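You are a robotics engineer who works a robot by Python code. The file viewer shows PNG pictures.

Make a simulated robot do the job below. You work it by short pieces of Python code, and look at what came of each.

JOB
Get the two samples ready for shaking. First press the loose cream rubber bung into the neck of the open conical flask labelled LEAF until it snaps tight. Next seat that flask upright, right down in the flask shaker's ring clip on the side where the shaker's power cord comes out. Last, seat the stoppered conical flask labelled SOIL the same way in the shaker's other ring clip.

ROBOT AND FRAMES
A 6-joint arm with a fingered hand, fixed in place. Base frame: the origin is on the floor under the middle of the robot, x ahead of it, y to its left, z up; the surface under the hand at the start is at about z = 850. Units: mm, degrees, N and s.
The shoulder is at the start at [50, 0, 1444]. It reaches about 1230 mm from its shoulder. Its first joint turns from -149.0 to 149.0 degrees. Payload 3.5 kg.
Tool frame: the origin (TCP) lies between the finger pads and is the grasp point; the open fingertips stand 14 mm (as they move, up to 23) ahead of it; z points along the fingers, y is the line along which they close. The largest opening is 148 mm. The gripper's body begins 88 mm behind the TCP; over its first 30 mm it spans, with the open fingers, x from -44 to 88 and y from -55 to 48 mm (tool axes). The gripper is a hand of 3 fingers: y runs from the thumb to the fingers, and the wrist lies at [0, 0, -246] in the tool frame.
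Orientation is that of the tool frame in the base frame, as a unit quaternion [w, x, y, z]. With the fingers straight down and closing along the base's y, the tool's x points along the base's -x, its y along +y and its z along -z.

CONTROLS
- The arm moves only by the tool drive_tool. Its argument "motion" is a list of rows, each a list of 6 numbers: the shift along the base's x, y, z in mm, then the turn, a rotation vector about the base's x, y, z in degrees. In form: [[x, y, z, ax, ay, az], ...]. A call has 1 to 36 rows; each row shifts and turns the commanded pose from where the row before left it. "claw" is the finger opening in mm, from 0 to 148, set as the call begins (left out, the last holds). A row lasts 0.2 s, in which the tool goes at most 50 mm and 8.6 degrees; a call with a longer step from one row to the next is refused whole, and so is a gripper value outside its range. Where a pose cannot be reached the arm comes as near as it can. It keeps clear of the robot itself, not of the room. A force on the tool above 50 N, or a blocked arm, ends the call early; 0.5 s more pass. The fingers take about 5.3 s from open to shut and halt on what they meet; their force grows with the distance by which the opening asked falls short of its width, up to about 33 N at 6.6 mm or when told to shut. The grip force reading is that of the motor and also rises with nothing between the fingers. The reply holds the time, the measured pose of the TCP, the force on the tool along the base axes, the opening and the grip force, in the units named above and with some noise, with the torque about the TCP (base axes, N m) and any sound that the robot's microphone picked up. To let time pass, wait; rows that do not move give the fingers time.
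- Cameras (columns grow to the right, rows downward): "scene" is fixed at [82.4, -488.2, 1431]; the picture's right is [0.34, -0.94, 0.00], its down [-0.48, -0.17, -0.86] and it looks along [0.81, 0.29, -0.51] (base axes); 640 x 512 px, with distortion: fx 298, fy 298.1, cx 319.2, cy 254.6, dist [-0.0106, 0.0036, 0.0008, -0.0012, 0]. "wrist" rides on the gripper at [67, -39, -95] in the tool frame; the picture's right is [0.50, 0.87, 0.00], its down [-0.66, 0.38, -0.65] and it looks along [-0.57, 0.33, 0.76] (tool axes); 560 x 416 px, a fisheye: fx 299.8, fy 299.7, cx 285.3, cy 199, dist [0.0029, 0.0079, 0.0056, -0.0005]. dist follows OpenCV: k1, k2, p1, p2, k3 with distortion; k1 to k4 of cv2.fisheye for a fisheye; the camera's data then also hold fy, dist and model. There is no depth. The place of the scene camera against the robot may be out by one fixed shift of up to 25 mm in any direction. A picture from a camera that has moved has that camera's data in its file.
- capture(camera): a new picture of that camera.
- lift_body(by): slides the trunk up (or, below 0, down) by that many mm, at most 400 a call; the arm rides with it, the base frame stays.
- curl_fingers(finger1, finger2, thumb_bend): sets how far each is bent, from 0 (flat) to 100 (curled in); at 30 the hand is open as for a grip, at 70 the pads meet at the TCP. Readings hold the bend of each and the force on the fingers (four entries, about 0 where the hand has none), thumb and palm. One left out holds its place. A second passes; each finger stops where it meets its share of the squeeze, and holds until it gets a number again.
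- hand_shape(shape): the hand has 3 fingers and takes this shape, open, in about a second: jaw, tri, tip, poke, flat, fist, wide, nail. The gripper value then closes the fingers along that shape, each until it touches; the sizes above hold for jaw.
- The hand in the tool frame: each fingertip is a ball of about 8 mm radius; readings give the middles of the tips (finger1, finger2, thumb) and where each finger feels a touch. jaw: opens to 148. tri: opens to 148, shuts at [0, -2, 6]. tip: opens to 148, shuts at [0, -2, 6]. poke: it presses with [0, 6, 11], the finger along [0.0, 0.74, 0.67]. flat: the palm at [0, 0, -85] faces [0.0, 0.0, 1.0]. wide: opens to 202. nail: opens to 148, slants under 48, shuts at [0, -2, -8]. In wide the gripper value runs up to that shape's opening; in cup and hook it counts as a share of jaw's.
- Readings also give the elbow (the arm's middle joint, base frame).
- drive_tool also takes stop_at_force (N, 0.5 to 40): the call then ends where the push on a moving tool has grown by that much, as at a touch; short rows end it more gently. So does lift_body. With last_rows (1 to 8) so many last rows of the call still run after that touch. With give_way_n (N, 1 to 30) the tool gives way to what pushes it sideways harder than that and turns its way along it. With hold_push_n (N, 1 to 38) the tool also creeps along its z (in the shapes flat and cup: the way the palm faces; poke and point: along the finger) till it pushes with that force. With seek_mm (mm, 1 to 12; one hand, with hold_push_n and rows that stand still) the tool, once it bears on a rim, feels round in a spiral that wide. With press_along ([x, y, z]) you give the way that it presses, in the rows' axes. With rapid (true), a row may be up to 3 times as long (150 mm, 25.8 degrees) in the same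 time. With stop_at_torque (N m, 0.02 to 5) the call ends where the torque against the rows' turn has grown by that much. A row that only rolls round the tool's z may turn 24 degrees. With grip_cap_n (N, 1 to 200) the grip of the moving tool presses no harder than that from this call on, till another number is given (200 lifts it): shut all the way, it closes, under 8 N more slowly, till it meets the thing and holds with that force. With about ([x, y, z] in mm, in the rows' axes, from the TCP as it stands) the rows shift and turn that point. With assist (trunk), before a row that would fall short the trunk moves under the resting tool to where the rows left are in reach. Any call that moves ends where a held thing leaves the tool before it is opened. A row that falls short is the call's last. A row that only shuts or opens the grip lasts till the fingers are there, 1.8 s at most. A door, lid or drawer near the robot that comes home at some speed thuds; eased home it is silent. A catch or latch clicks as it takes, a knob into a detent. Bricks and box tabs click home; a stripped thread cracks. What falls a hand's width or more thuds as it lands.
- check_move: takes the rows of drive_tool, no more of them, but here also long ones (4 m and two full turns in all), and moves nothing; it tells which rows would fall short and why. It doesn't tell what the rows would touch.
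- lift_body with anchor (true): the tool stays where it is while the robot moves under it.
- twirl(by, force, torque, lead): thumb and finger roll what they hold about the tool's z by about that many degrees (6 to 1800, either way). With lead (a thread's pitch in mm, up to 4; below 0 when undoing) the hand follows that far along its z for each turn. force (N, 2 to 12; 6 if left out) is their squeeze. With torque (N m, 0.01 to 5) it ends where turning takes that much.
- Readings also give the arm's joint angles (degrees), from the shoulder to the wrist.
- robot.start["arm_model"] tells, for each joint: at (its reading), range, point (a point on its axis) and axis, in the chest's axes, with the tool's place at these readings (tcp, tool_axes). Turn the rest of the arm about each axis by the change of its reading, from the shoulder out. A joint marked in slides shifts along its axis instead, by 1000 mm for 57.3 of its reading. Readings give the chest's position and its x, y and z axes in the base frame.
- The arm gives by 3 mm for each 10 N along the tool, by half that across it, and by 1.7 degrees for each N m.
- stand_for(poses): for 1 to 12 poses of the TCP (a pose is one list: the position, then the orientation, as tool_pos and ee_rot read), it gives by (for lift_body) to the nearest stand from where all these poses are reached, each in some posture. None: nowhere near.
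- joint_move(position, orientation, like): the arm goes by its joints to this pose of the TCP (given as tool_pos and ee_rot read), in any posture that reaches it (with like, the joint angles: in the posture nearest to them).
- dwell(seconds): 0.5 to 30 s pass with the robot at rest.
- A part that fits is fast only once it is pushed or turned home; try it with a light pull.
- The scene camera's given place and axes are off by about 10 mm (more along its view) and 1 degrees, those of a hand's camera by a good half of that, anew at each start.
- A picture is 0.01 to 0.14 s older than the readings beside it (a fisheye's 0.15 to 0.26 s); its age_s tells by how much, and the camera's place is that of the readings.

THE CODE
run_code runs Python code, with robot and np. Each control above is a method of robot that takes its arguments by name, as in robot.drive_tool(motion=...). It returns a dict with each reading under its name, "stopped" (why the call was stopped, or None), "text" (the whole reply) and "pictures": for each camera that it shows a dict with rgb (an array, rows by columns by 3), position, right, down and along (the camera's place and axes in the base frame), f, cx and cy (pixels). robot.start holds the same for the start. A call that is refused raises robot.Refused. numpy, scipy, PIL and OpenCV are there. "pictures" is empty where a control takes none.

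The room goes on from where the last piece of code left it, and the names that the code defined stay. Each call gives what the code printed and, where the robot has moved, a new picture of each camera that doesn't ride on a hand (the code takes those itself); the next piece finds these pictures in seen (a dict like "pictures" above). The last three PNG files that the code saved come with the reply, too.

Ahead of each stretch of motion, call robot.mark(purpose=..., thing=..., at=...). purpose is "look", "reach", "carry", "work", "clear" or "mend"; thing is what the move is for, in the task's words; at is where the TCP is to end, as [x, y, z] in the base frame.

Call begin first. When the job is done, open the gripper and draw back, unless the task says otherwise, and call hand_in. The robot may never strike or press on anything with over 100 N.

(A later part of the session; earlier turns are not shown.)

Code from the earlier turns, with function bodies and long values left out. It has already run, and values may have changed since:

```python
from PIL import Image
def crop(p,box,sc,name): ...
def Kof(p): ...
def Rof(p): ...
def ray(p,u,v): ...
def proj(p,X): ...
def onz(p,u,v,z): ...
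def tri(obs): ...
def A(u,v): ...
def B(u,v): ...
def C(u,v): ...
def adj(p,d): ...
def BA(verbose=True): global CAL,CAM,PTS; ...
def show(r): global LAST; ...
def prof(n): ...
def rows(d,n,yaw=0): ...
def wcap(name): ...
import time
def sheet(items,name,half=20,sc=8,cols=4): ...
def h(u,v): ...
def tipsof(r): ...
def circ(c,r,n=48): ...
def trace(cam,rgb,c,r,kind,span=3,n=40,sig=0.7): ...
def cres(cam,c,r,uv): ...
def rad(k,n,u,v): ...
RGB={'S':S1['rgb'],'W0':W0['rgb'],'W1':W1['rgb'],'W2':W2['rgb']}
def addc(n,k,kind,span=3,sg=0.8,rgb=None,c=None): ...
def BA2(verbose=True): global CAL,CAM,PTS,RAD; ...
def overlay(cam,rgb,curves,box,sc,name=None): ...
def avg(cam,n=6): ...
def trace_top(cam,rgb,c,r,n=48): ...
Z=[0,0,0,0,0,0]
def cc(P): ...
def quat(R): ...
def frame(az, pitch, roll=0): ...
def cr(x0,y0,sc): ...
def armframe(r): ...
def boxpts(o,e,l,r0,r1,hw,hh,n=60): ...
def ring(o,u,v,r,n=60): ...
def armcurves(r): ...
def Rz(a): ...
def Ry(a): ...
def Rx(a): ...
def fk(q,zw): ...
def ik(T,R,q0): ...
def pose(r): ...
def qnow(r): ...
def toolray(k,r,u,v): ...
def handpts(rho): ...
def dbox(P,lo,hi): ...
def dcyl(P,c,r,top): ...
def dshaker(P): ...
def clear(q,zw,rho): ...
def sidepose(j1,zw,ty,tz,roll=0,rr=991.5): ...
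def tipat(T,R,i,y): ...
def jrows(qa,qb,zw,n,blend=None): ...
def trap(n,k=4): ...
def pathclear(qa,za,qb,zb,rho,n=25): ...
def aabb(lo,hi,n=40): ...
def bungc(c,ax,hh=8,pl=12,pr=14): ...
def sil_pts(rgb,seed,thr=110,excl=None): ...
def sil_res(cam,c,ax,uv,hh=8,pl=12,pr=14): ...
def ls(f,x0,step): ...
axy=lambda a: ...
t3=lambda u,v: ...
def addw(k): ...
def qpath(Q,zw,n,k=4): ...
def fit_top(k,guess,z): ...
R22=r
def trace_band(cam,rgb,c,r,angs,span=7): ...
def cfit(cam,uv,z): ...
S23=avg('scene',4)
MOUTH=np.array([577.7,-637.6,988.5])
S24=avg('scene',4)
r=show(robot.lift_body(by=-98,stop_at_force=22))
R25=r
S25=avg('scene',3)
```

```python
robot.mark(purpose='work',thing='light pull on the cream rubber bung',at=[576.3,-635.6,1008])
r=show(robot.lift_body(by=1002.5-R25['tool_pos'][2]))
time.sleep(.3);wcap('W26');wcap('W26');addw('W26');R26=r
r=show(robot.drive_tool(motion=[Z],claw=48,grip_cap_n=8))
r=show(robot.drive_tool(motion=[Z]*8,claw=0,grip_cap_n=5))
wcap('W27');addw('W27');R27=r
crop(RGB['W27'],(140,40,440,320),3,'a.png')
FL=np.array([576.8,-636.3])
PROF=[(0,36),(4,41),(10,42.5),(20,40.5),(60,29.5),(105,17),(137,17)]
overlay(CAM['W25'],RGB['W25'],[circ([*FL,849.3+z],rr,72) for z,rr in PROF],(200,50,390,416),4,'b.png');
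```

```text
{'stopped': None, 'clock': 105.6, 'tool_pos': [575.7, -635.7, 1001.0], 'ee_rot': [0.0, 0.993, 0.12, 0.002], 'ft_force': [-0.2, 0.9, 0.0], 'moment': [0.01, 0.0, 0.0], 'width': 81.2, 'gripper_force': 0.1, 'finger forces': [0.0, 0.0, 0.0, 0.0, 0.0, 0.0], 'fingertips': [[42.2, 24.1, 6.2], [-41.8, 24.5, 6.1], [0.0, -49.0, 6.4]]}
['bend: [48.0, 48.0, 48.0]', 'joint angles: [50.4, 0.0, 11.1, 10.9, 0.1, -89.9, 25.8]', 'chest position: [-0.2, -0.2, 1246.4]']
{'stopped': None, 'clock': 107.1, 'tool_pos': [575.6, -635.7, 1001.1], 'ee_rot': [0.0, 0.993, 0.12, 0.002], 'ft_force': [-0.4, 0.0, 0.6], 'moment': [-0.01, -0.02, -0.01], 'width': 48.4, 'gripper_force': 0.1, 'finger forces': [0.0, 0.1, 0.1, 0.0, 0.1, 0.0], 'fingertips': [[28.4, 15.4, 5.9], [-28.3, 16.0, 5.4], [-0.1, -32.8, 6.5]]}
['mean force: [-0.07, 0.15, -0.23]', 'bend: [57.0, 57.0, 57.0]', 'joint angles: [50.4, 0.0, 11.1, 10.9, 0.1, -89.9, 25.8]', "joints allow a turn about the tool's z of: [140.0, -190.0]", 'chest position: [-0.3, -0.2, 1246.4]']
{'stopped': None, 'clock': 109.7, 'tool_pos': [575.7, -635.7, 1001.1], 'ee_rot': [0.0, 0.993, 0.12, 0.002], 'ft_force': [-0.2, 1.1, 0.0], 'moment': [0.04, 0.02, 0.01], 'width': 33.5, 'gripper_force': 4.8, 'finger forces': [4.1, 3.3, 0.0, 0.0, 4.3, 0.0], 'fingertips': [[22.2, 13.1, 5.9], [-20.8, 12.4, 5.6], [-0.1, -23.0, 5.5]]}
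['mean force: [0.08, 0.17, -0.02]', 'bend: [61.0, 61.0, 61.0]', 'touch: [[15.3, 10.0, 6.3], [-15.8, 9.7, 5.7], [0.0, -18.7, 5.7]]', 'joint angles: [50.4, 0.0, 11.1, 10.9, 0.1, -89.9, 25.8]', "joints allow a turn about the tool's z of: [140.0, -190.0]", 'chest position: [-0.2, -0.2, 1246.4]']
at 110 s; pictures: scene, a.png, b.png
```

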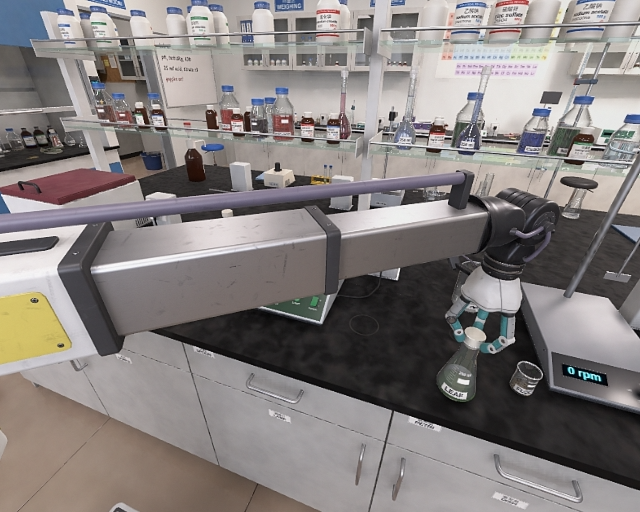

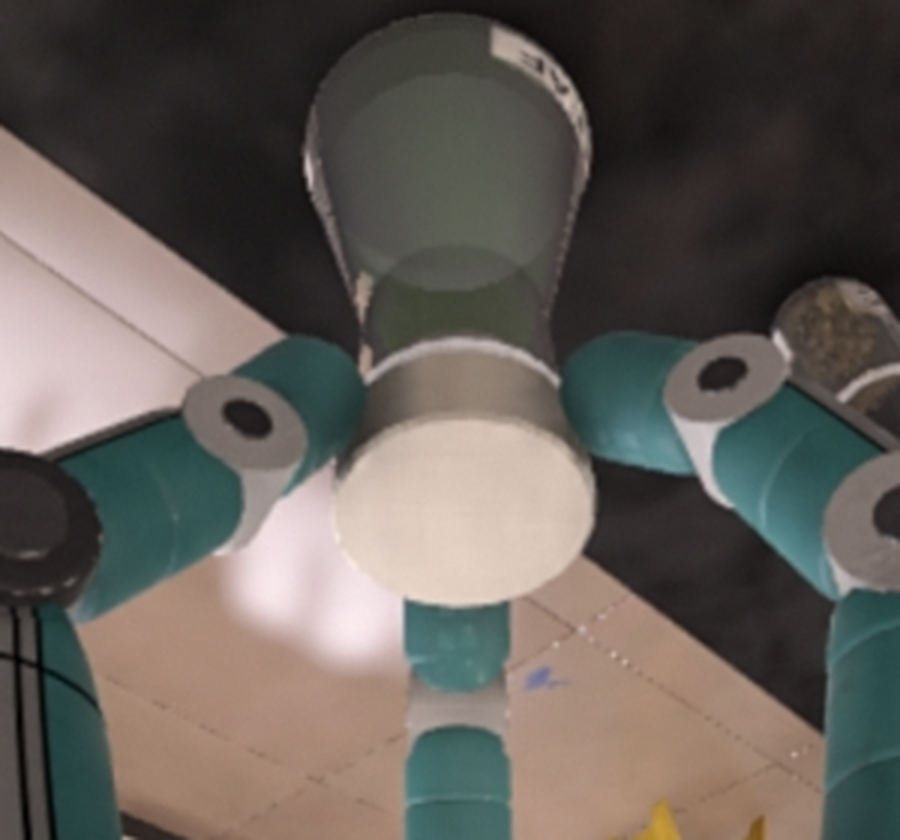

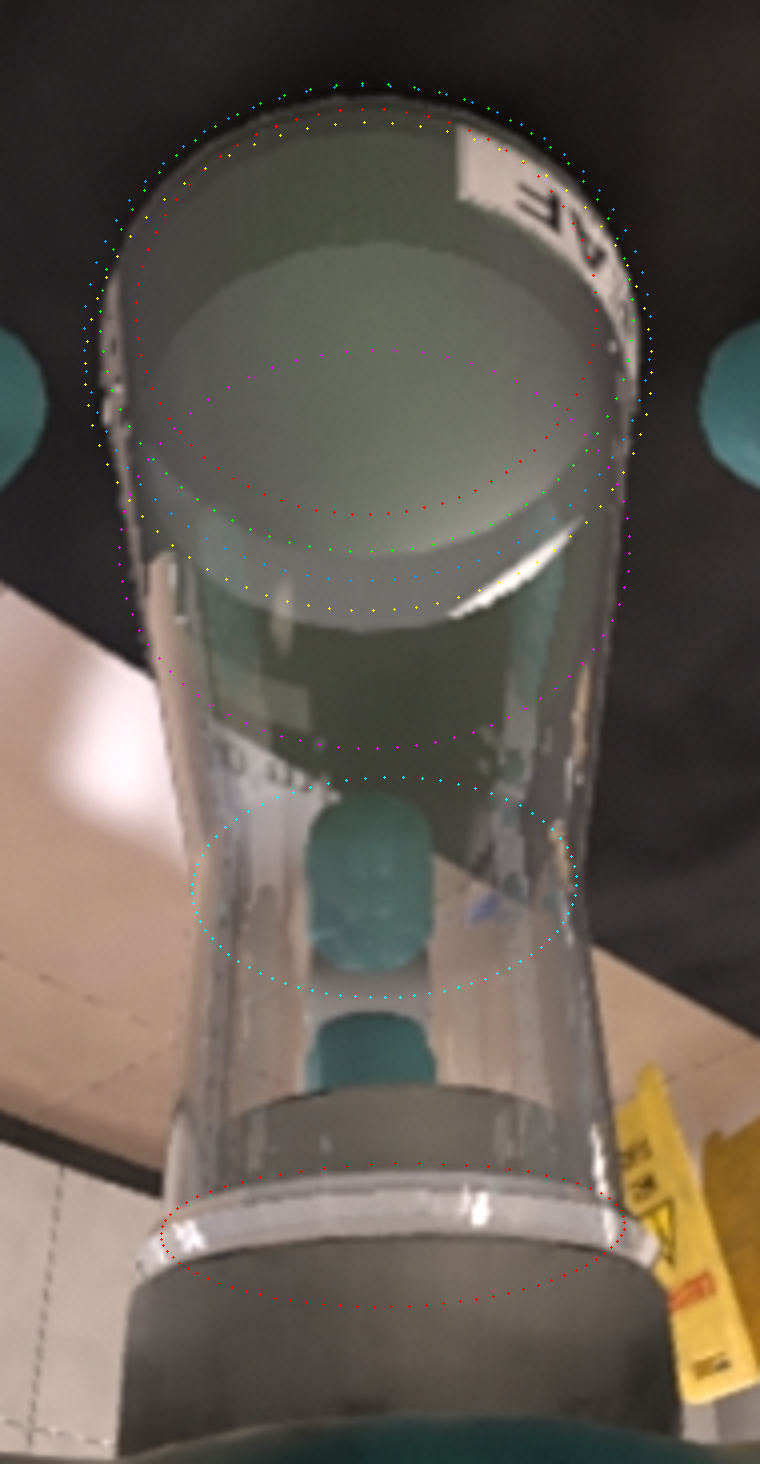

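```python
r=show(robot.lift_body(by=5))
r=show(robot.dwell(seconds=0.6))
wcap('W28');addw('W28');R28=r
Image.fromarray(np.hstack([RGB['W27'][20:260,200:390],RGB['W28'][20:260,200:390]])).resize((1520,960),Image.LANCZOS).save('a.png')
```

```text
{'stopped': None, 'clock': 110.6, 'tool_pos': [577.1, -637.1, 1007.3], 'ee_rot': [0.0, 0.993, 0.12, 0.001], 'ft_force': [-0.1, -0.2, -1.3], 'moment': [0.0, 0.03, -0.01], 'width': 34.2, 'gripper_force': 4.6, 'finger forces': [4.1, 3.7, 0.0, 0.0, 4.3, 0.1], 'fingertips': [[20.8, 11.2, 5.6], [-21.3, 11.5, 4.2], [-0.5, -25.2, 5.7]]}
['bend: [61.0, 61.0, 61.0]', 'touch: [[16.3, 10.3, 6.2], [-16.6, 10.5, 5.1], [0.3, -18.9, 6.7]]', 'joint angles: [50.4, 0.0, 11.2, 10.9, 0.1, -89.9, 25.8]', 'chest position: [1.3, 0.6, 1252.8]']
{'stopped': None, 'clock': 111.3, 'tool_pos': [577.0, -637.1, 1007.3], 'ee_rot': [0.0, 0.993, 0.12, 0.001], 'ft_force': [-0.4, 0.6, -1.6], 'moment': [-0.05, 0.0, 0.04], 'width': 34.1, 'gripper_force': 5.4, 'finger forces': [4.1, 3.8, 0.0, 0.1, 4.5, 0.1], 'fingertips': [[20.8, 11.2, 5.6], [-21.3, 11.5, 4.2], [-0.5, -25.2, 5.7]]}
['mean force: [-0.33, -0.39, -2.35]', 'bend: [61.0, 61.0, 61.0]', 'touch: [[16.3, 10.4, 5.7], [-16.6, 9.8, 4.6], [0.0, -19.3, 6.0]]', 'joint angles: [50.4, 0.0, 11.2, 10.9, 0.1, -89.9, 25.8]', 'chest position: [1.3, 0.7, 1252.8]']
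at 111 s; pictures: scene, a.png
```

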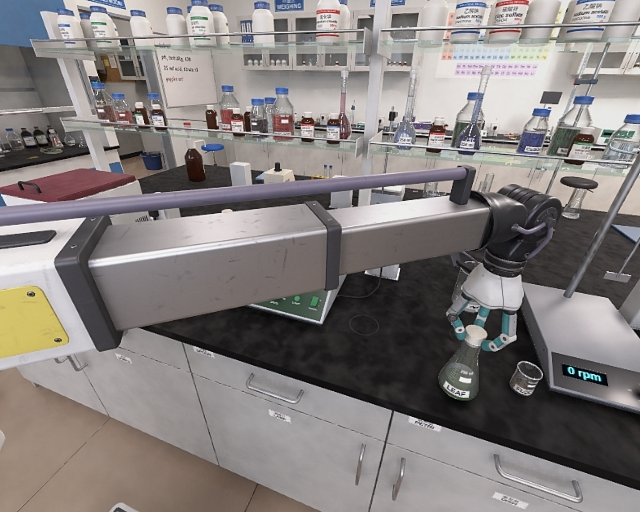

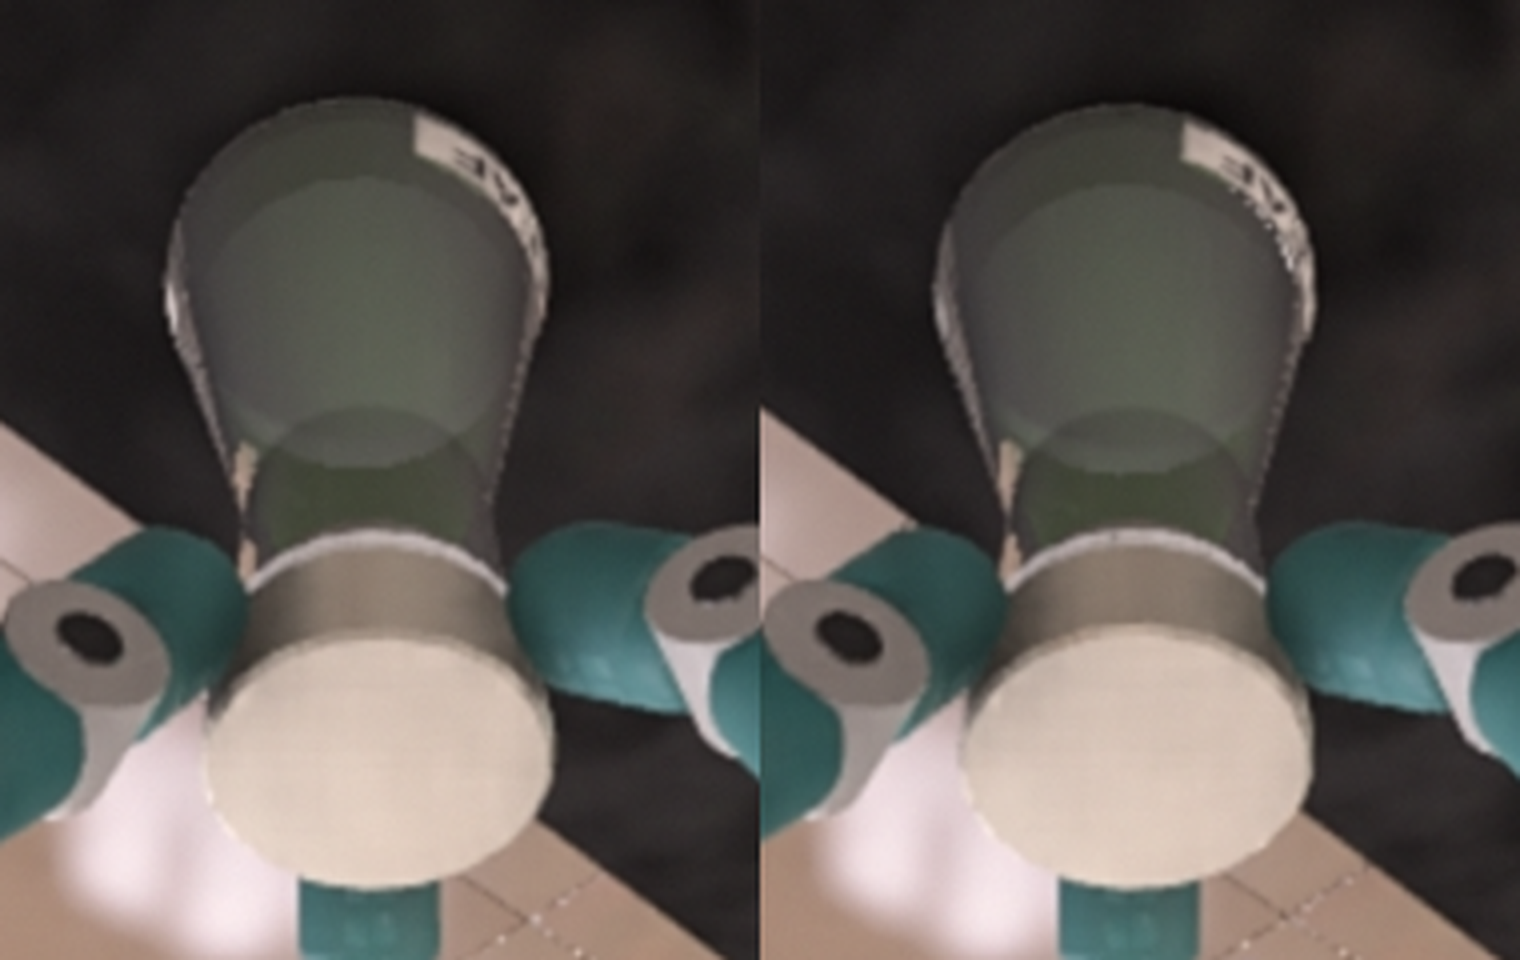

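```python
r=show(robot.lift_body(by=-5.5,stop_at_force=4))
robot.mark(purpose='reach',thing='conical flask labelled LEAF',at=[576.5,-636,973])
r=show(robot.drive_tool(motion=[Z],claw=52,grip_cap_n=8))
r=show(robot.lift_body(by=973-r['tool_pos'][2]))
r=show(robot.drive_tool(motion=[Z]*9,claw=0,grip_cap_n=7))
wcap('W29');addw('W29');R29=r
crop(RGB['W29'],(140,40,440,360),3,'a.png')
```

```text
{'stopped': None, 'clock': 112.3, 'tool_pos': [576.7, -635.6, 1002.7], 'ee_rot': [0.001, 0.993, 0.119, 0.001], 'ft_force': [-0.3, 0.3, -3.1], 'moment': [-0.02, -0.01, -0.03], 'width': 34.2, 'gripper_force': 5.9, 'finger forces': [4.2, 3.9, 0.0, 0.0, 4.5, 0.1], 'fingertips': [[20.8, 11.2, 5.6], [-21.3, 11.5, 4.2], [0.1, -23.7, 6.2]]}
['bend: [61.0, 61.0, 61.0]', 'touch: [[15.8, 9.5, 6.0], [-15.9, 10.4, 4.6], [0.4, -19.0, 5.7]]', 'joint angles: [50.4, 0.0, 11.1, 10.9, 0.1, -89.9, 25.8]', 'chest position: [1.1, -0.4, 1248.2]']
{'stopped': None, 'clock': 113.8, 'tool_pos': [576.6, -636.2, 1000.4], 'ee_rot': [0.0, 0.993, 0.12, 0.001], 'ft_force': [0.0, 0.1, 0.3], 'moment': [0.02, 0.02, 0.02], 'width': 50.9, 'gripper_force': 0.1, 'finger forces': [0.1, 0.0, 0.0, 0.1, 0.1, 0.0], 'fingertips': [[29.1, 17.2, 6.1], [-28.8, 17.1, 5.2], [-0.9, -34.6, 6.3]]}
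['mean force: [-0.19, -0.21, -0.07]', 'bend: [56.0, 56.0, 56.0]', 'joint angles: [50.4, 0.0, 11.1, 10.9, 0.1, -89.9, 25.8]', "joints allow a turn about the tool's z of: [140.0, -190.0]", 'chest position: [-0.2, -1.1, 1245.9]']
{'stopped': None, 'clock': 114.8, 'tool_pos': [575.5, -636.1, 972.3], 'ee_rot': [0.0, 0.993, 0.119, 0.001], 'ft_force': [0.8, -0.4, 0.2], 'moment': [-0.01, 0.01, 0.01], 'width': 51.0, 'gripper_force': 0.1, 'finger forces': [0.1, 0.0, 0.0, 0.1, 0.1, 0.1], 'fingertips': [[29.5, 17.4, 6.2], [-28.8, 17.1, 5.2], [-0.9, -34.6, 6.3]]}
['bend: [56.0, 56.0, 56.0]', 'joint angles: [50.4, 0.0, 11.2, 10.9, 0.1, -89.9, 25.8]', 'chest position: [-0.7, -0.3, 1218.3]']
{'stopped': None, 'clock': 117.7, 'tool_pos': [575.7, -636.2, 972.1], 'ee_rot': [0.001, 0.993, 0.12, 0.0], 'ft_force': [0.0, 0.1, -0.2], 'moment': [0.02, -0.03, -0.01], 'width': 29.8, 'gripper_force': 4.6, 'finger forces': [4.9, 4.5, 0.1, 0.0, 3.9, 0.0], 'fingertips': [[20.1, 11.9, 5.2], [-21.1, 12.2, 5.3], [1.4, -22.6, 6.0]]}
['mean force: [0.13, -0.08, 0.13]', 'bend: [62.0, 61.0, 62.0]', 'touch: [[15.4, 9.5, 6.4], [-16.2, 9.4, 6.3], [-0.6, -15.7, 6.3]]', 'joint angles: [50.4, 0.0, 11.1, 10.9, 0.1, -89.9, 25.8]', "joints allow a turn about the tool's z of: [140.0, -190.0]", 'chest position: [-0.5, -0.4, 1218.3]']
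at 118 s; pictures: scene, a.png
```

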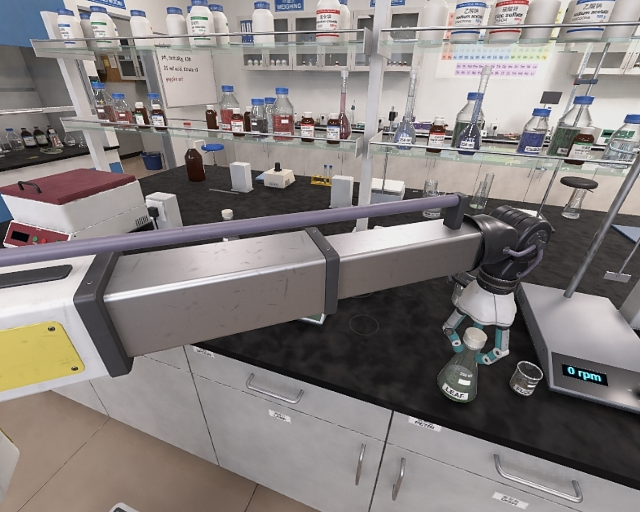

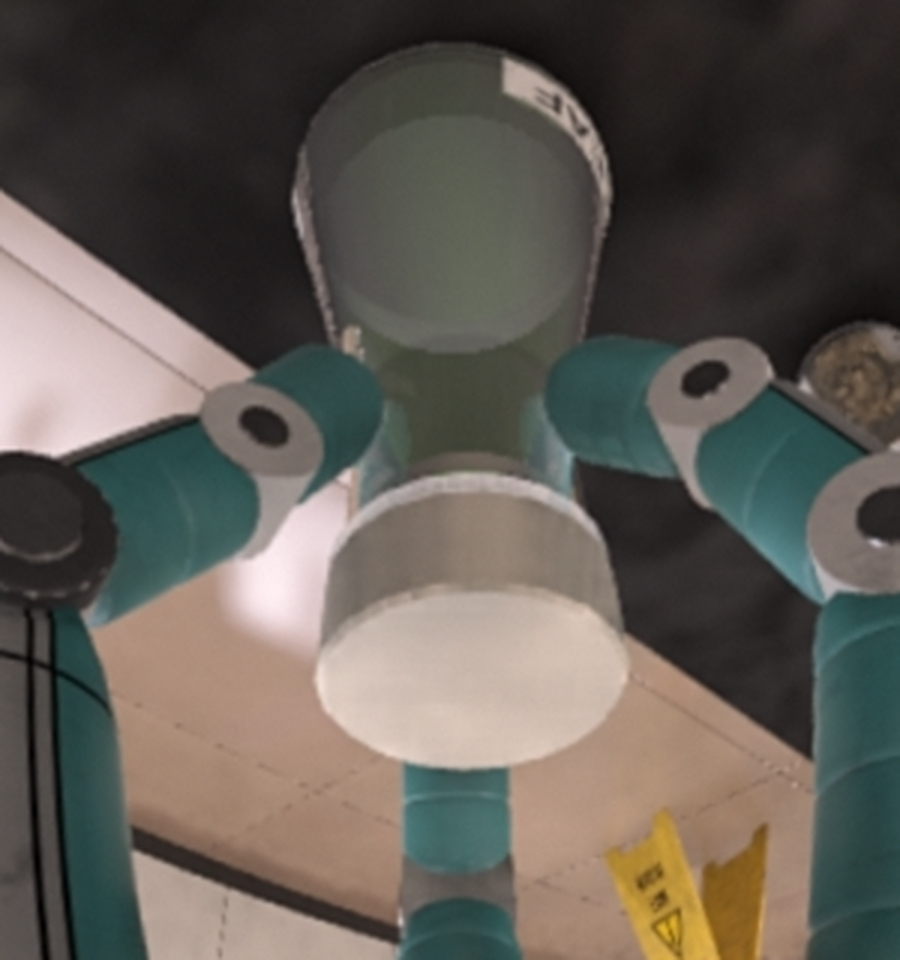

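```python
robot.mark(purpose='carry',thing='conical flask labelled LEAF',at=[844,-227,1068])
r=show(robot.lift_body(by=158))
assert r['stopped'] is None and r['width']>26
r=show(robot.drive_tool(motion=rows([844.3-r['tool_pos'][0],-226.5-r['tool_pos'][1]],24)))
time.sleep(.5);wcap('W30');wcap('W30');addw('W30');R30=r;S30=avg('scene',4)
T,R=pose(r)
def flaskc(T,dz=123): return np.r_[circ(T+[0,0,-dz+10],40.3,72),circ(T+[0,0,-dz+3],38,72)]
cv=[circ(PTS['ringR'],45.9,72),flaskc(T),circ(PTS['ringL'],45.9,72)]
overlay(CAM['W30'],RGB['W30'],cv,(60,0,420,260),4,'a.png')
overlay(CAM['S'],S30,cv,(255,170,365,280),9,'b.png');
```

```text
{'stopped': None, 'clock': 120.1, 'tool_pos': [577.1, -636.2, 1130.7], 'ee_rot': [0.001, 0.993, 0.12, 0.0], 'ft_force': [-0.2, -0.6, -2.3], 'moment': [-0.01, -0.04, 0.01], 'width': 29.8, 'gripper_force': 7.0, 'finger forces': [6.7, 6.5, 0.1, 0.1, 5.6, 0.0], 'fingertips': [[20.1, 11.9, 5.2], [-21.1, 12.2, 5.3], [-0.1, -20.4, 5.3]]}
['bend: [62.0, 62.0, 62.0]', 'touch: [[13.9, 8.7, 5.9], [-15.9, 8.3, 6.2], [0.7, -16.8, 5.7]]', 'joint angles: [50.4, 0.0, 11.2, 10.9, 0.1, -89.9, 25.8]', 'chest position: [-0.1, -1.0, 1377.6]']
{'stopped': None, 'clock': 125.5, 'tool_pos': [844.4, -227.2, 1132.6], 'ee_rot': [0.001, 0.993, 0.12, 0.0], 'ft_force': [0.1, 0.4, -2.5], 'moment': [0.0, -0.03, -0.05], 'width': 29.7, 'gripper_force': 7.0, 'finger forces': [6.9, 6.6, 0.0, 0.1, 4.9, 0.0], 'fingertips': [[20.1, 11.9, 5.2], [-19.9, 12.0, 5.6], [0.4, -20.5, 6.1]]}
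['bend: [62.0, 62.0, 62.0]', 'touch: [[15.2, 8.8, 5.5], [-14.7, 9.5, 4.5], [0.5, -16.3, 6.2]]', 'joint angles: [15.9, 0.0, 11.1, 10.9, 0.0, -89.9, 60.3]', "joints allow a turn about the tool's z of: [110.0, -230.0]", 'chest position: [-0.0, -0.7, 1378.0]']
at 126 s; pictures: scene, a.png, b.png
```

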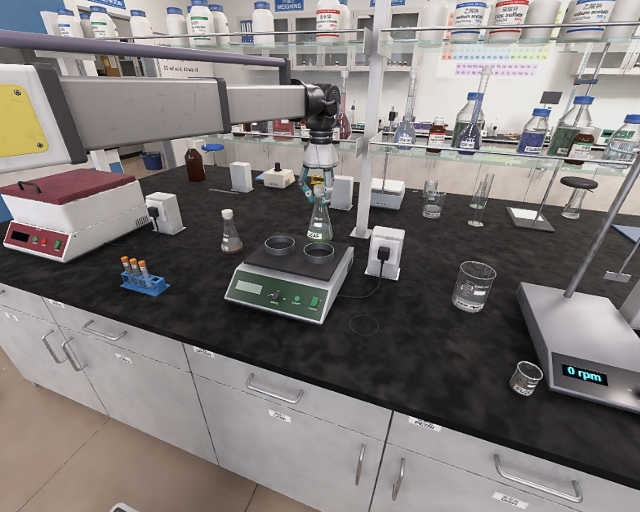

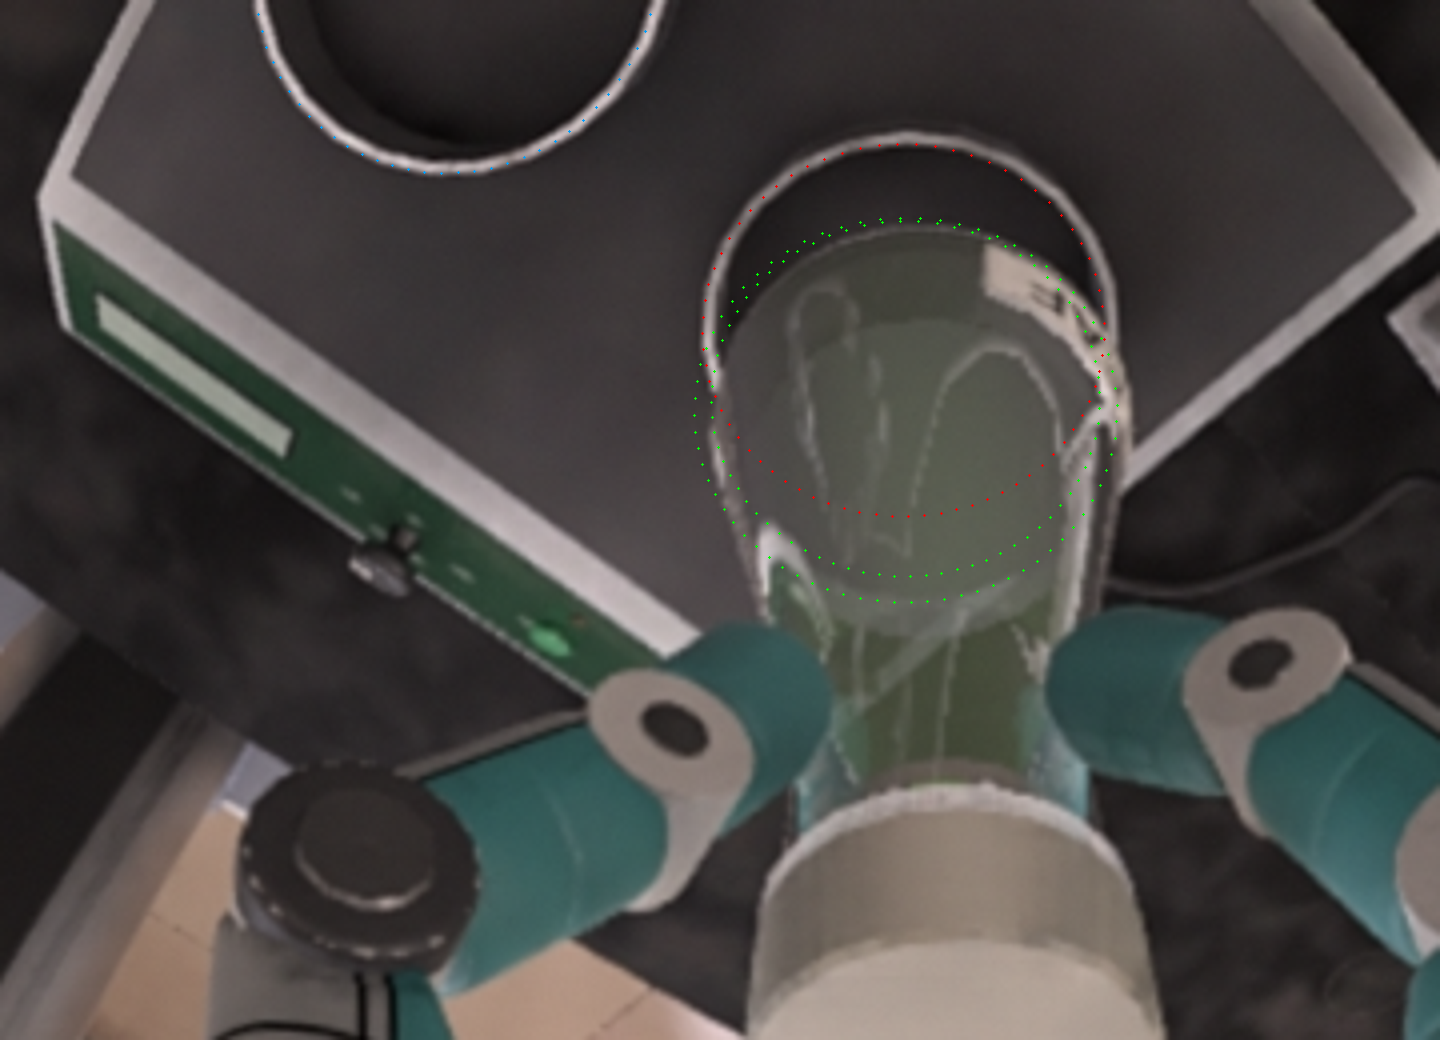

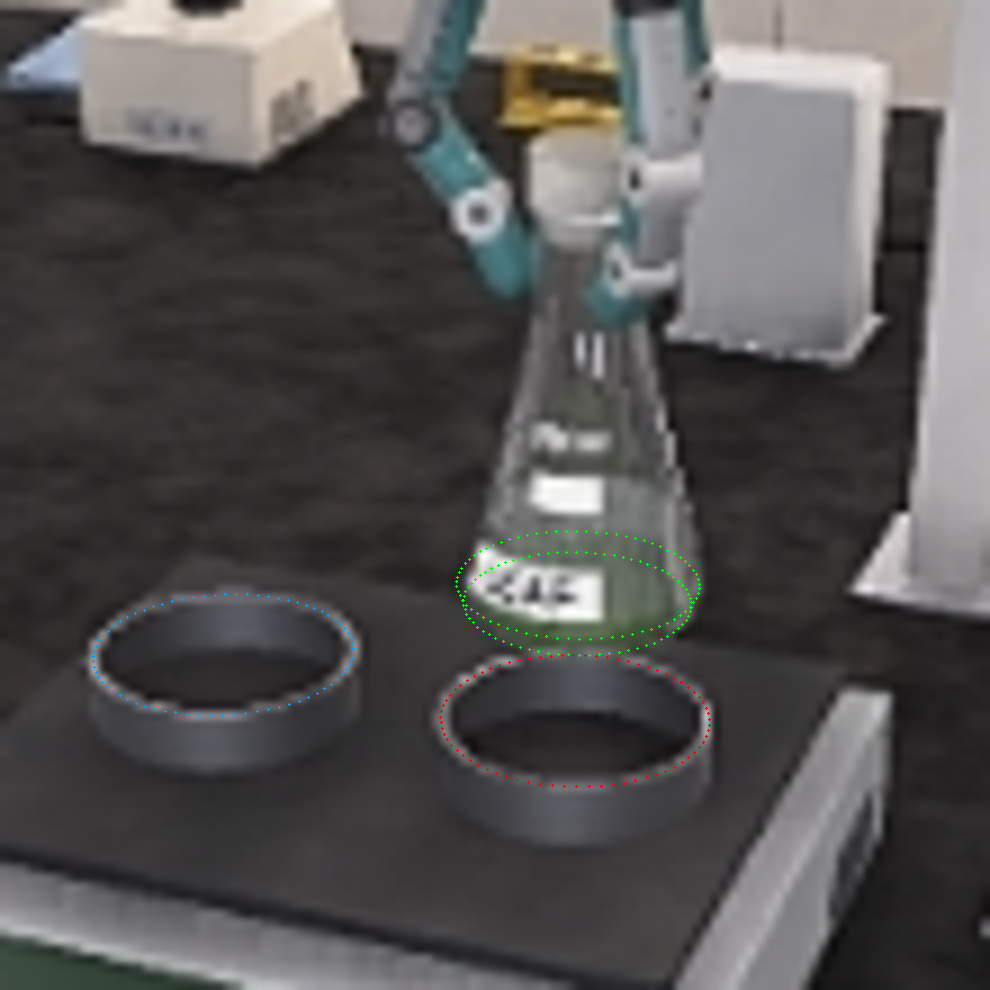

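```python
r=show(robot.drive_tool(motion=rows([0,2.8],2)))
r=show(robot.lift_body(by=1060-r['tool_pos'][2],stop_at_force=5))
time.sleep(.5);wcap('W31');wcap('W31');addw('W31');R31=r;S31=avg('scene',4)
T,R=pose(r)
cv=[circ(PTS['ringR'],45.9,72),flaskc(T),circ(PTS['ringL'],45.9,72),circ(PTS['ringL']-[0,0,24],44.5,72)]
overlay(CAM['W31'],RGB['W31'],cv,(60,0,420,260),4,'a.png')
crop(S31,(255,170,365,280),9,'b.png');
```

```text
{'stopped': None, 'clock': 126.4, 'tool_pos': [843.6, -223.6, 1132.1], 'ee_rot': [0.001, 0.993, 0.12, 0.0], 'ft_force': [-1.1, 0.0, -2.8], 'moment': [-0.02, 0.02, -0.03], 'width': 29.6, 'gripper_force': 7.0, 'finger forces': [6.9, 6.5, 0.1, 0.0, 4.9, 0.0], 'fingertips': [[20.1, 11.9, 5.2], [-19.9, 12.0, 5.6], [0.4, -20.5, 6.1]]}
['bend: [62.0, 62.0, 62.0]', 'touch: [[14.9, 9.4, 5.9], [-15.2, 8.6, 4.7], [-0.2, -16.1, 6.1]]', 'joint angles: [15.7, 0.0, 11.1, 10.9, 0.0, -89.8, 60.5]', "joints allow a turn about the tool's z of: [110.0, -230.0]", 'chest position: [-0.0, -0.7, 1378.0]']
{'stopped': 'the force on the tool changed by as much as was asked; the commanded pose is now the measured one', 'clock': 130.8, 'tool_pos': [843.6, -224.7, 1069.4], 'ee_rot': [0.001, 0.993, 0.12, 0.0], 'ft_force': [-0.4, 0.8, -1.2], 'moment': [0.02, 0.0, -0.01], 'width': 29.6, 'gripper_force': 6.9, 'finger forces': [7.0, 6.6, 0.0, 0.0, 5.0, 0.0], 'fingertips': [[20.1, 11.9, 5.2], [-21.1, 12.1, 5.0], [0.4, -20.5, 6.1]]}
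['bend: [62.0, 62.0, 62.0]', 'touch: [[14.0, 9.0, 5.9], [-16.4, 9.8, 6.4], [0.0, -16.6, 5.1]]', 'joint angles: [15.7, 0.0, 11.1, 10.9, 0.0, -89.8, 60.5]', 'chest position: [0.3, 0.4, 1314.2]', 'stopped: the force on the tool changed by as much as was asked; the commanded pose is now the measured one']
at 131 s; pictures: scene, a.png, b.png
```

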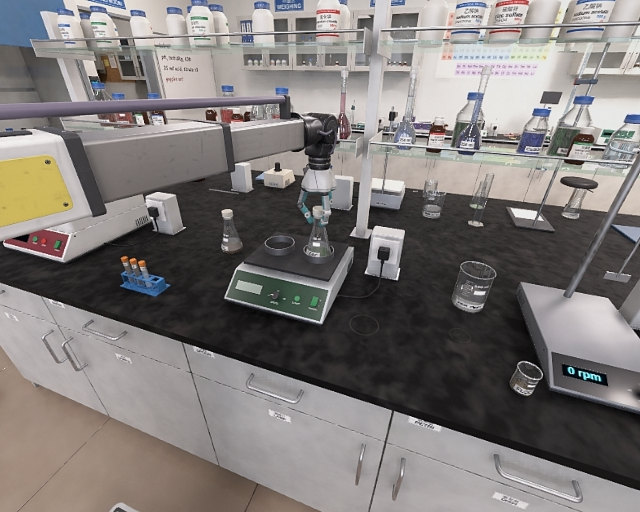

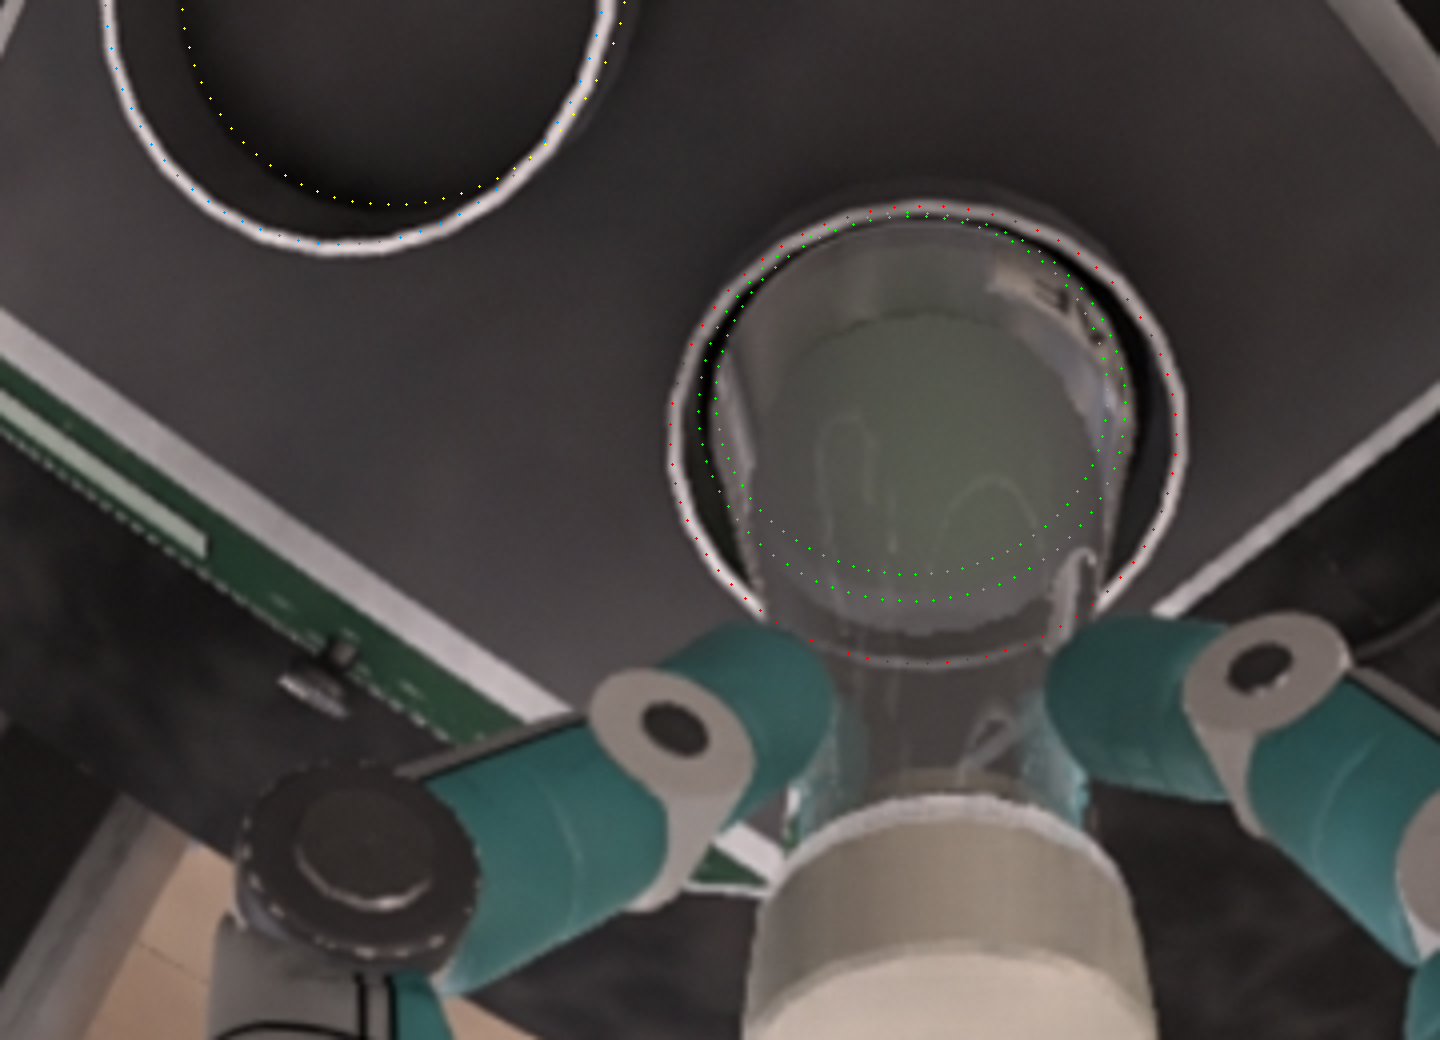

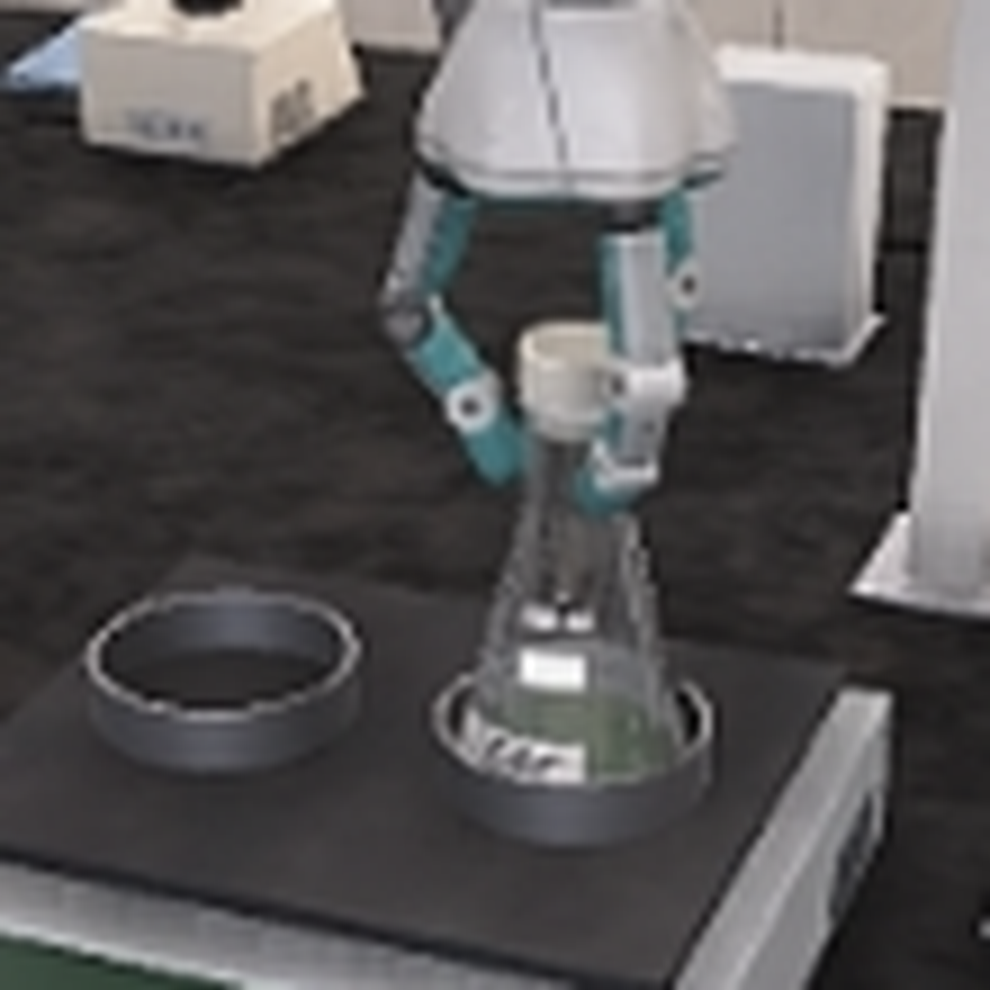

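```python
SO=onz(CAM['S'],*A(136,106)[1:],1005);print(SO)
robot.mark(purpose='clear',thing='conical flask labelled LEAF',at=[843.6,-224.7,1138])
r=show(robot.drive_tool(motion=[Z],claw=62,grip_cap_n=8))
r=show(robot.lift_body(by=1138-r['tool_pos'][2]))
time.sleep(.4);wcap('W32');wcap('W32');addw('W32');R32=r
robot.mark(purpose='reach',thing='stoppered conical flask labelled SOIL',at=[float(SO[0]),float(SO[1]),972])
r=show(robot.drive_tool(motion=rows([SO[0]-r['tool_pos'][0],SO[1]-r['tool_pos'][1]],15)))
time.sleep(.5);wcap('W33');wcap('W33');addw('W33');R33=r
crop(RGB['W32'],(100,0,460,300),3,'a.png')
overlay(CAM['W33'],RGB['W33'],[circ(SO,19),circ([SO[0],SO[1],859.3],40.3)],(180,0,400,220),5,'b.png');
```

```text
[ 931.79  155.1  1005.  ]
{'stopped': None, 'clock': 132.4, 'tool_pos': [843.6, -224.6, 1069.6], 'ee_rot': [0.001, 0.993, 0.12, 0.0], 'ft_force': [0.1, 0.7, 0.5], 'moment': [0.01, 0.0, -0.01], 'width': 60.9, 'gripper_force': 0.1, 'finger forces': [0.1, 0.0, 0.0, 0.0, 0.0, 0.0], 'fingertips': [[34.3, 18.9, 6.2], [-35.0, 19.8, 6.3], [0.0, -38.3, 5.3]]}
['mean force: [-0.1, 0.09, -0.61]', 'bend: [53.0, 53.0, 54.0]', 'joint angles: [15.7, 0.0, 11.1, 10.9, 0.0, -89.9, 60.5]', "joints allow a turn about the tool's z of: [110.0, -230.0]", 'chest position: [0.1, 0.5, 1314.3]']
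{'stopped': None, 'clock': 133.6, 'tool_pos': [842.9, -223.4, 1138.4], 'ee_rot': [0.001, 0.993, 0.12, 0.001], 'ft_force': [0.3, 0.0, 0.0], 'moment': [0.01, 0.0, 0.0], 'width': 61.2, 'gripper_force': 0.0, 'finger forces': [0.1, 0.0, 0.0, 0.0, 0.0, 0.0], 'fingertips': [[34.3, 18.9, 6.2], [-35.0, 19.8, 6.3], [0.0, -38.3, 5.3]]}
['bend: [53.0, 53.0, 54.0]', 'joint angles: [15.7, 0.0, 11.1, 10.9, 0.0, -89.9, 60.5]', 'chest position: [-0.5, -0.1, 1383.7]']
{'stopped': None, 'clock': 137.2, 'tool_pos': [932.8, 155.6, 1136.0], 'ee_rot': [0.001, 0.993, 0.119, 0.001], 'ft_force': [-0.2, -0.2, -1.0], 'moment': [0.0, -0.03, 0.02], 'width': 61.2, 'gripper_force': 0.1, 'finger forces': [0.1, 0.0, 0.0, 0.1, 0.1, 0.1], 'fingertips': [[34.3, 18.9, 6.2], [-35.0, 19.8, 6.3], [0.0, -38.3, 5.3]]}
['bend: [53.0, 53.0, 54.0]', 'joint angles: [-10.0, 0.0, 13.2, 13.0, 0.0, -89.9, 86.2]', "joints allow a turn about the tool's z of: [80.0, -250.0]", 'chest position: [-0.8, -0.2, 1382.0]']
at 137 s; pictures: scene, a.png, b.png
```

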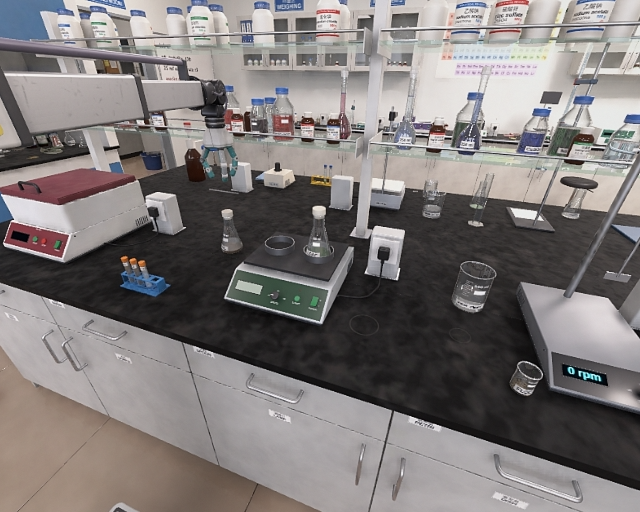

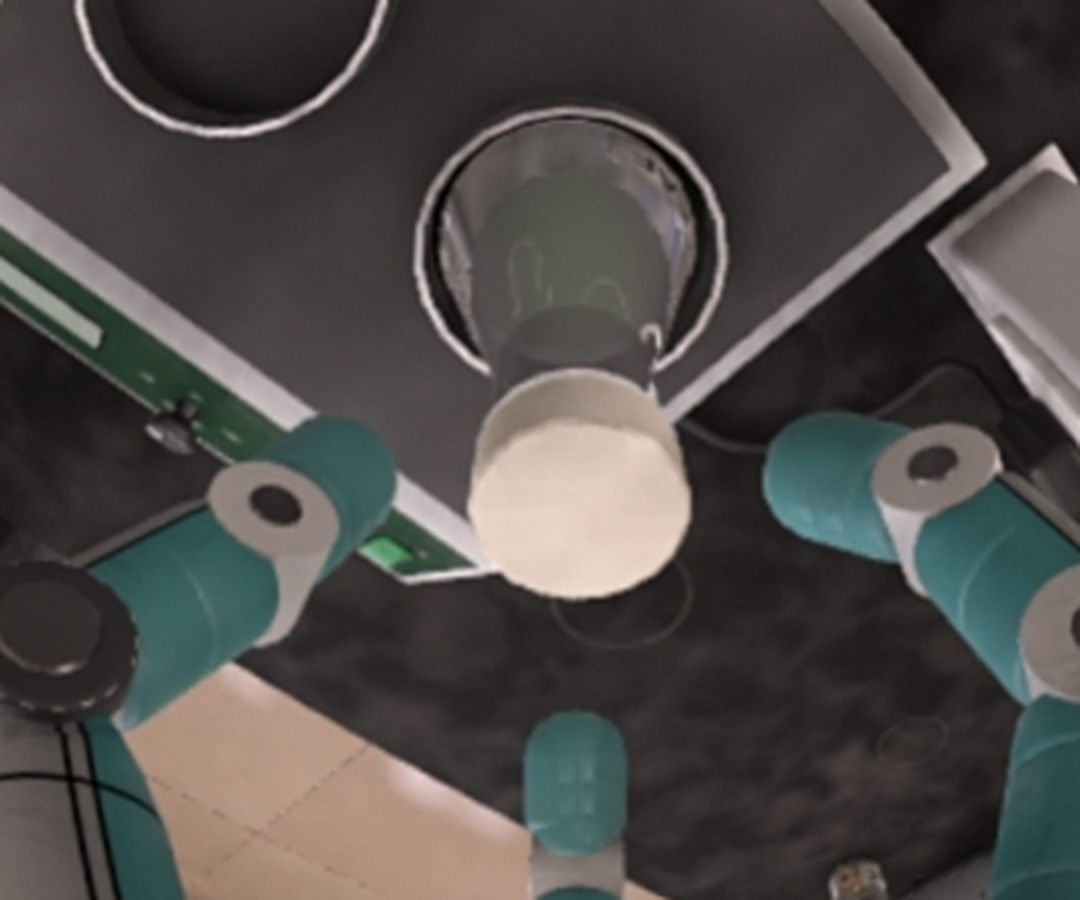

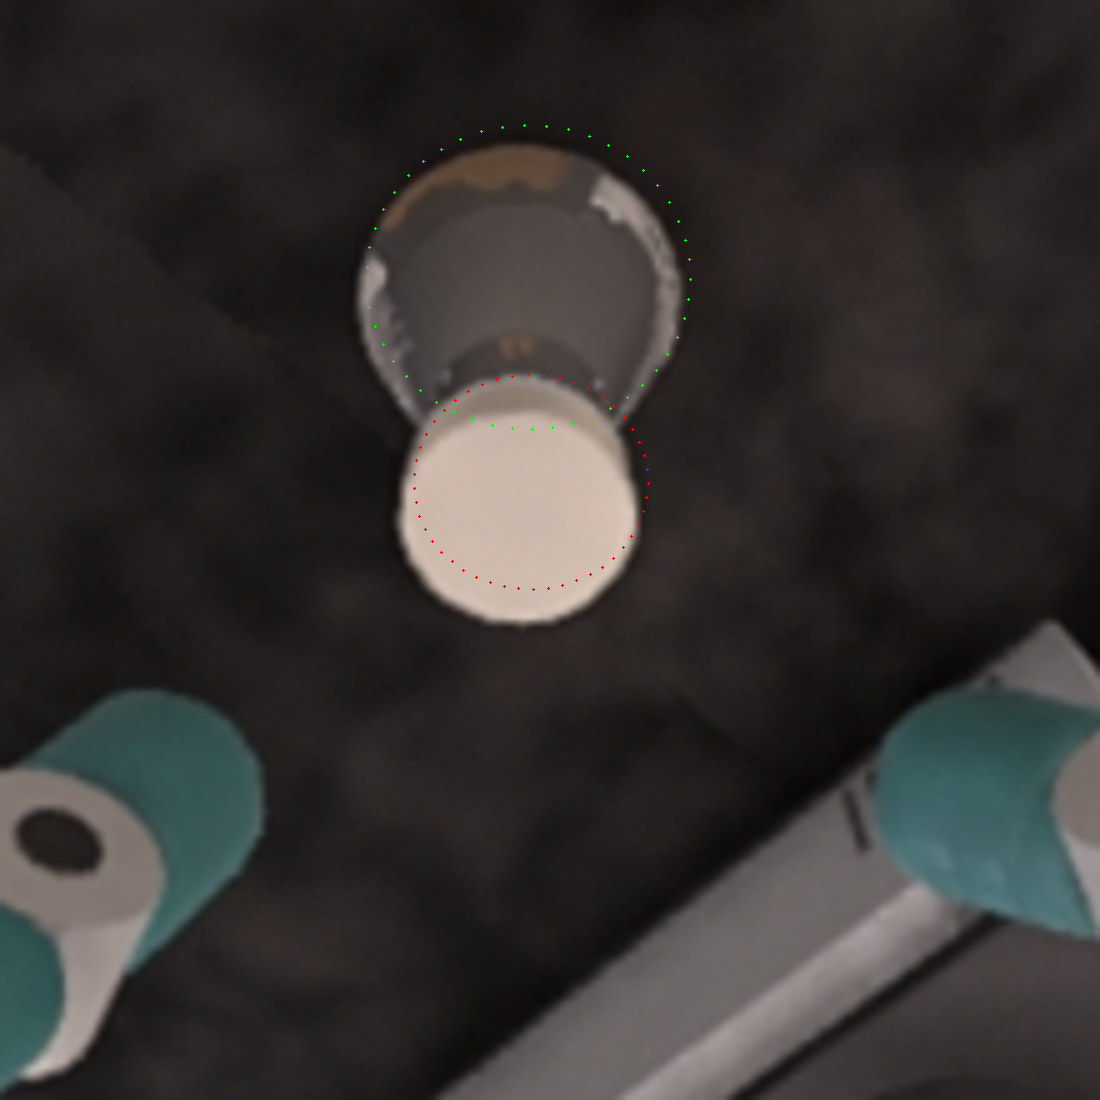

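```python
pt=onz(CAM['W33'],283.6,103.2,1005);pb=onz(CAM['W33'],283.6,58.6,859.3);print(pt,pb,fit_top('W33',pt,1005))
SO=(pt*2+pb)/3
robot.mark(purpose='reach',thing='stoppered conical flask labelled SOIL',at=[float(SO[0]),float(SO[1]),972])
r=show(robot.drive_tool(motion=rows([SO[0]-R33['tool_pos'][0],SO[1]-R33['tool_pos'][1]],3),claw=56))
r=show(robot.lift_body(by=972.5-r['tool_pos'][2]))
time.sleep(.5);wcap('W34');wcap('W34');addw('W34');R34=r
T,R=pose(r)
overlay(CAM['W34'],RGB['W34'],[circ([T[0],T[1],1005],19),circ([T[0],T[1],859.3],40.3)],(160,20,420,320),4,'a.png')
Image.fromarray((255*(RGB['W34']/255.)**.7).astype(np.uint8)).crop((225,40,360,150)).rotate(180).resize((1080,880),Image.LANCZOS).save('b.png')
```

```text
[ 926.29  152.26 1005.  ] [927.61 153.96 859.3 ] (array([925.83, 152.27,  19.16]), np.float64(0.1784510417901526))
{'stopped': None, 'clock': 138.2, 'tool_pos': [927.9, 152.6, 1135.6], 'ee_rot': [0.001, 0.993, 0.12, 0.002], 'ft_force': [0.4, 0.2, 0.0], 'moment': [-0.01, 0.01, 0.0], 'width': 55.3, 'gripper_force': 0.1, 'finger forces': [0.1, 0.0, 0.0, 0.1, 0.1, 0.1], 'fingertips': [[31.4, 18.1, 5.4], [-30.5, 18.3, 6.9], [0.4, -36.2, 6.1]]}
['bend: [55.0, 55.0, 55.0]', 'joint angles: [-9.8, 0.0, 13.0, 12.8, 0.0, -89.8, 86.1]', "joints allow a turn about the tool's z of: [80.0, -250.0]", 'chest position: [-0.8, -0.2, 1382.0]']
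{'stopped': None, 'clock': 140.5, 'tool_pos': [926.9, 152.8, 973.2], 'ee_rot': [0.002, 0.993, 0.12, 0.001], 'ft_force': [-0.7, -0.3, -0.4], 'moment': [-0.03, 0.02, 0.0], 'width': 55.3, 'gripper_force': 0.1, 'finger forces': [0.1, 0.1, 0.1, 0.0, 0.1, 0.1], 'fingertips': [[31.4, 18.1, 5.4], [-30.5, 18.3, 6.9], [0.4, -36.2, 6.1]]}
['bend: [55.0, 55.0, 55.0]', 'joint angles: [-9.9, 0.0, 13.0, 12.8, 0.0, -89.9, 86.1]', 'chest position: [0.3, 1.1, 1219.2]']
at 141 s; pictures: scene, a.png, b.png
```

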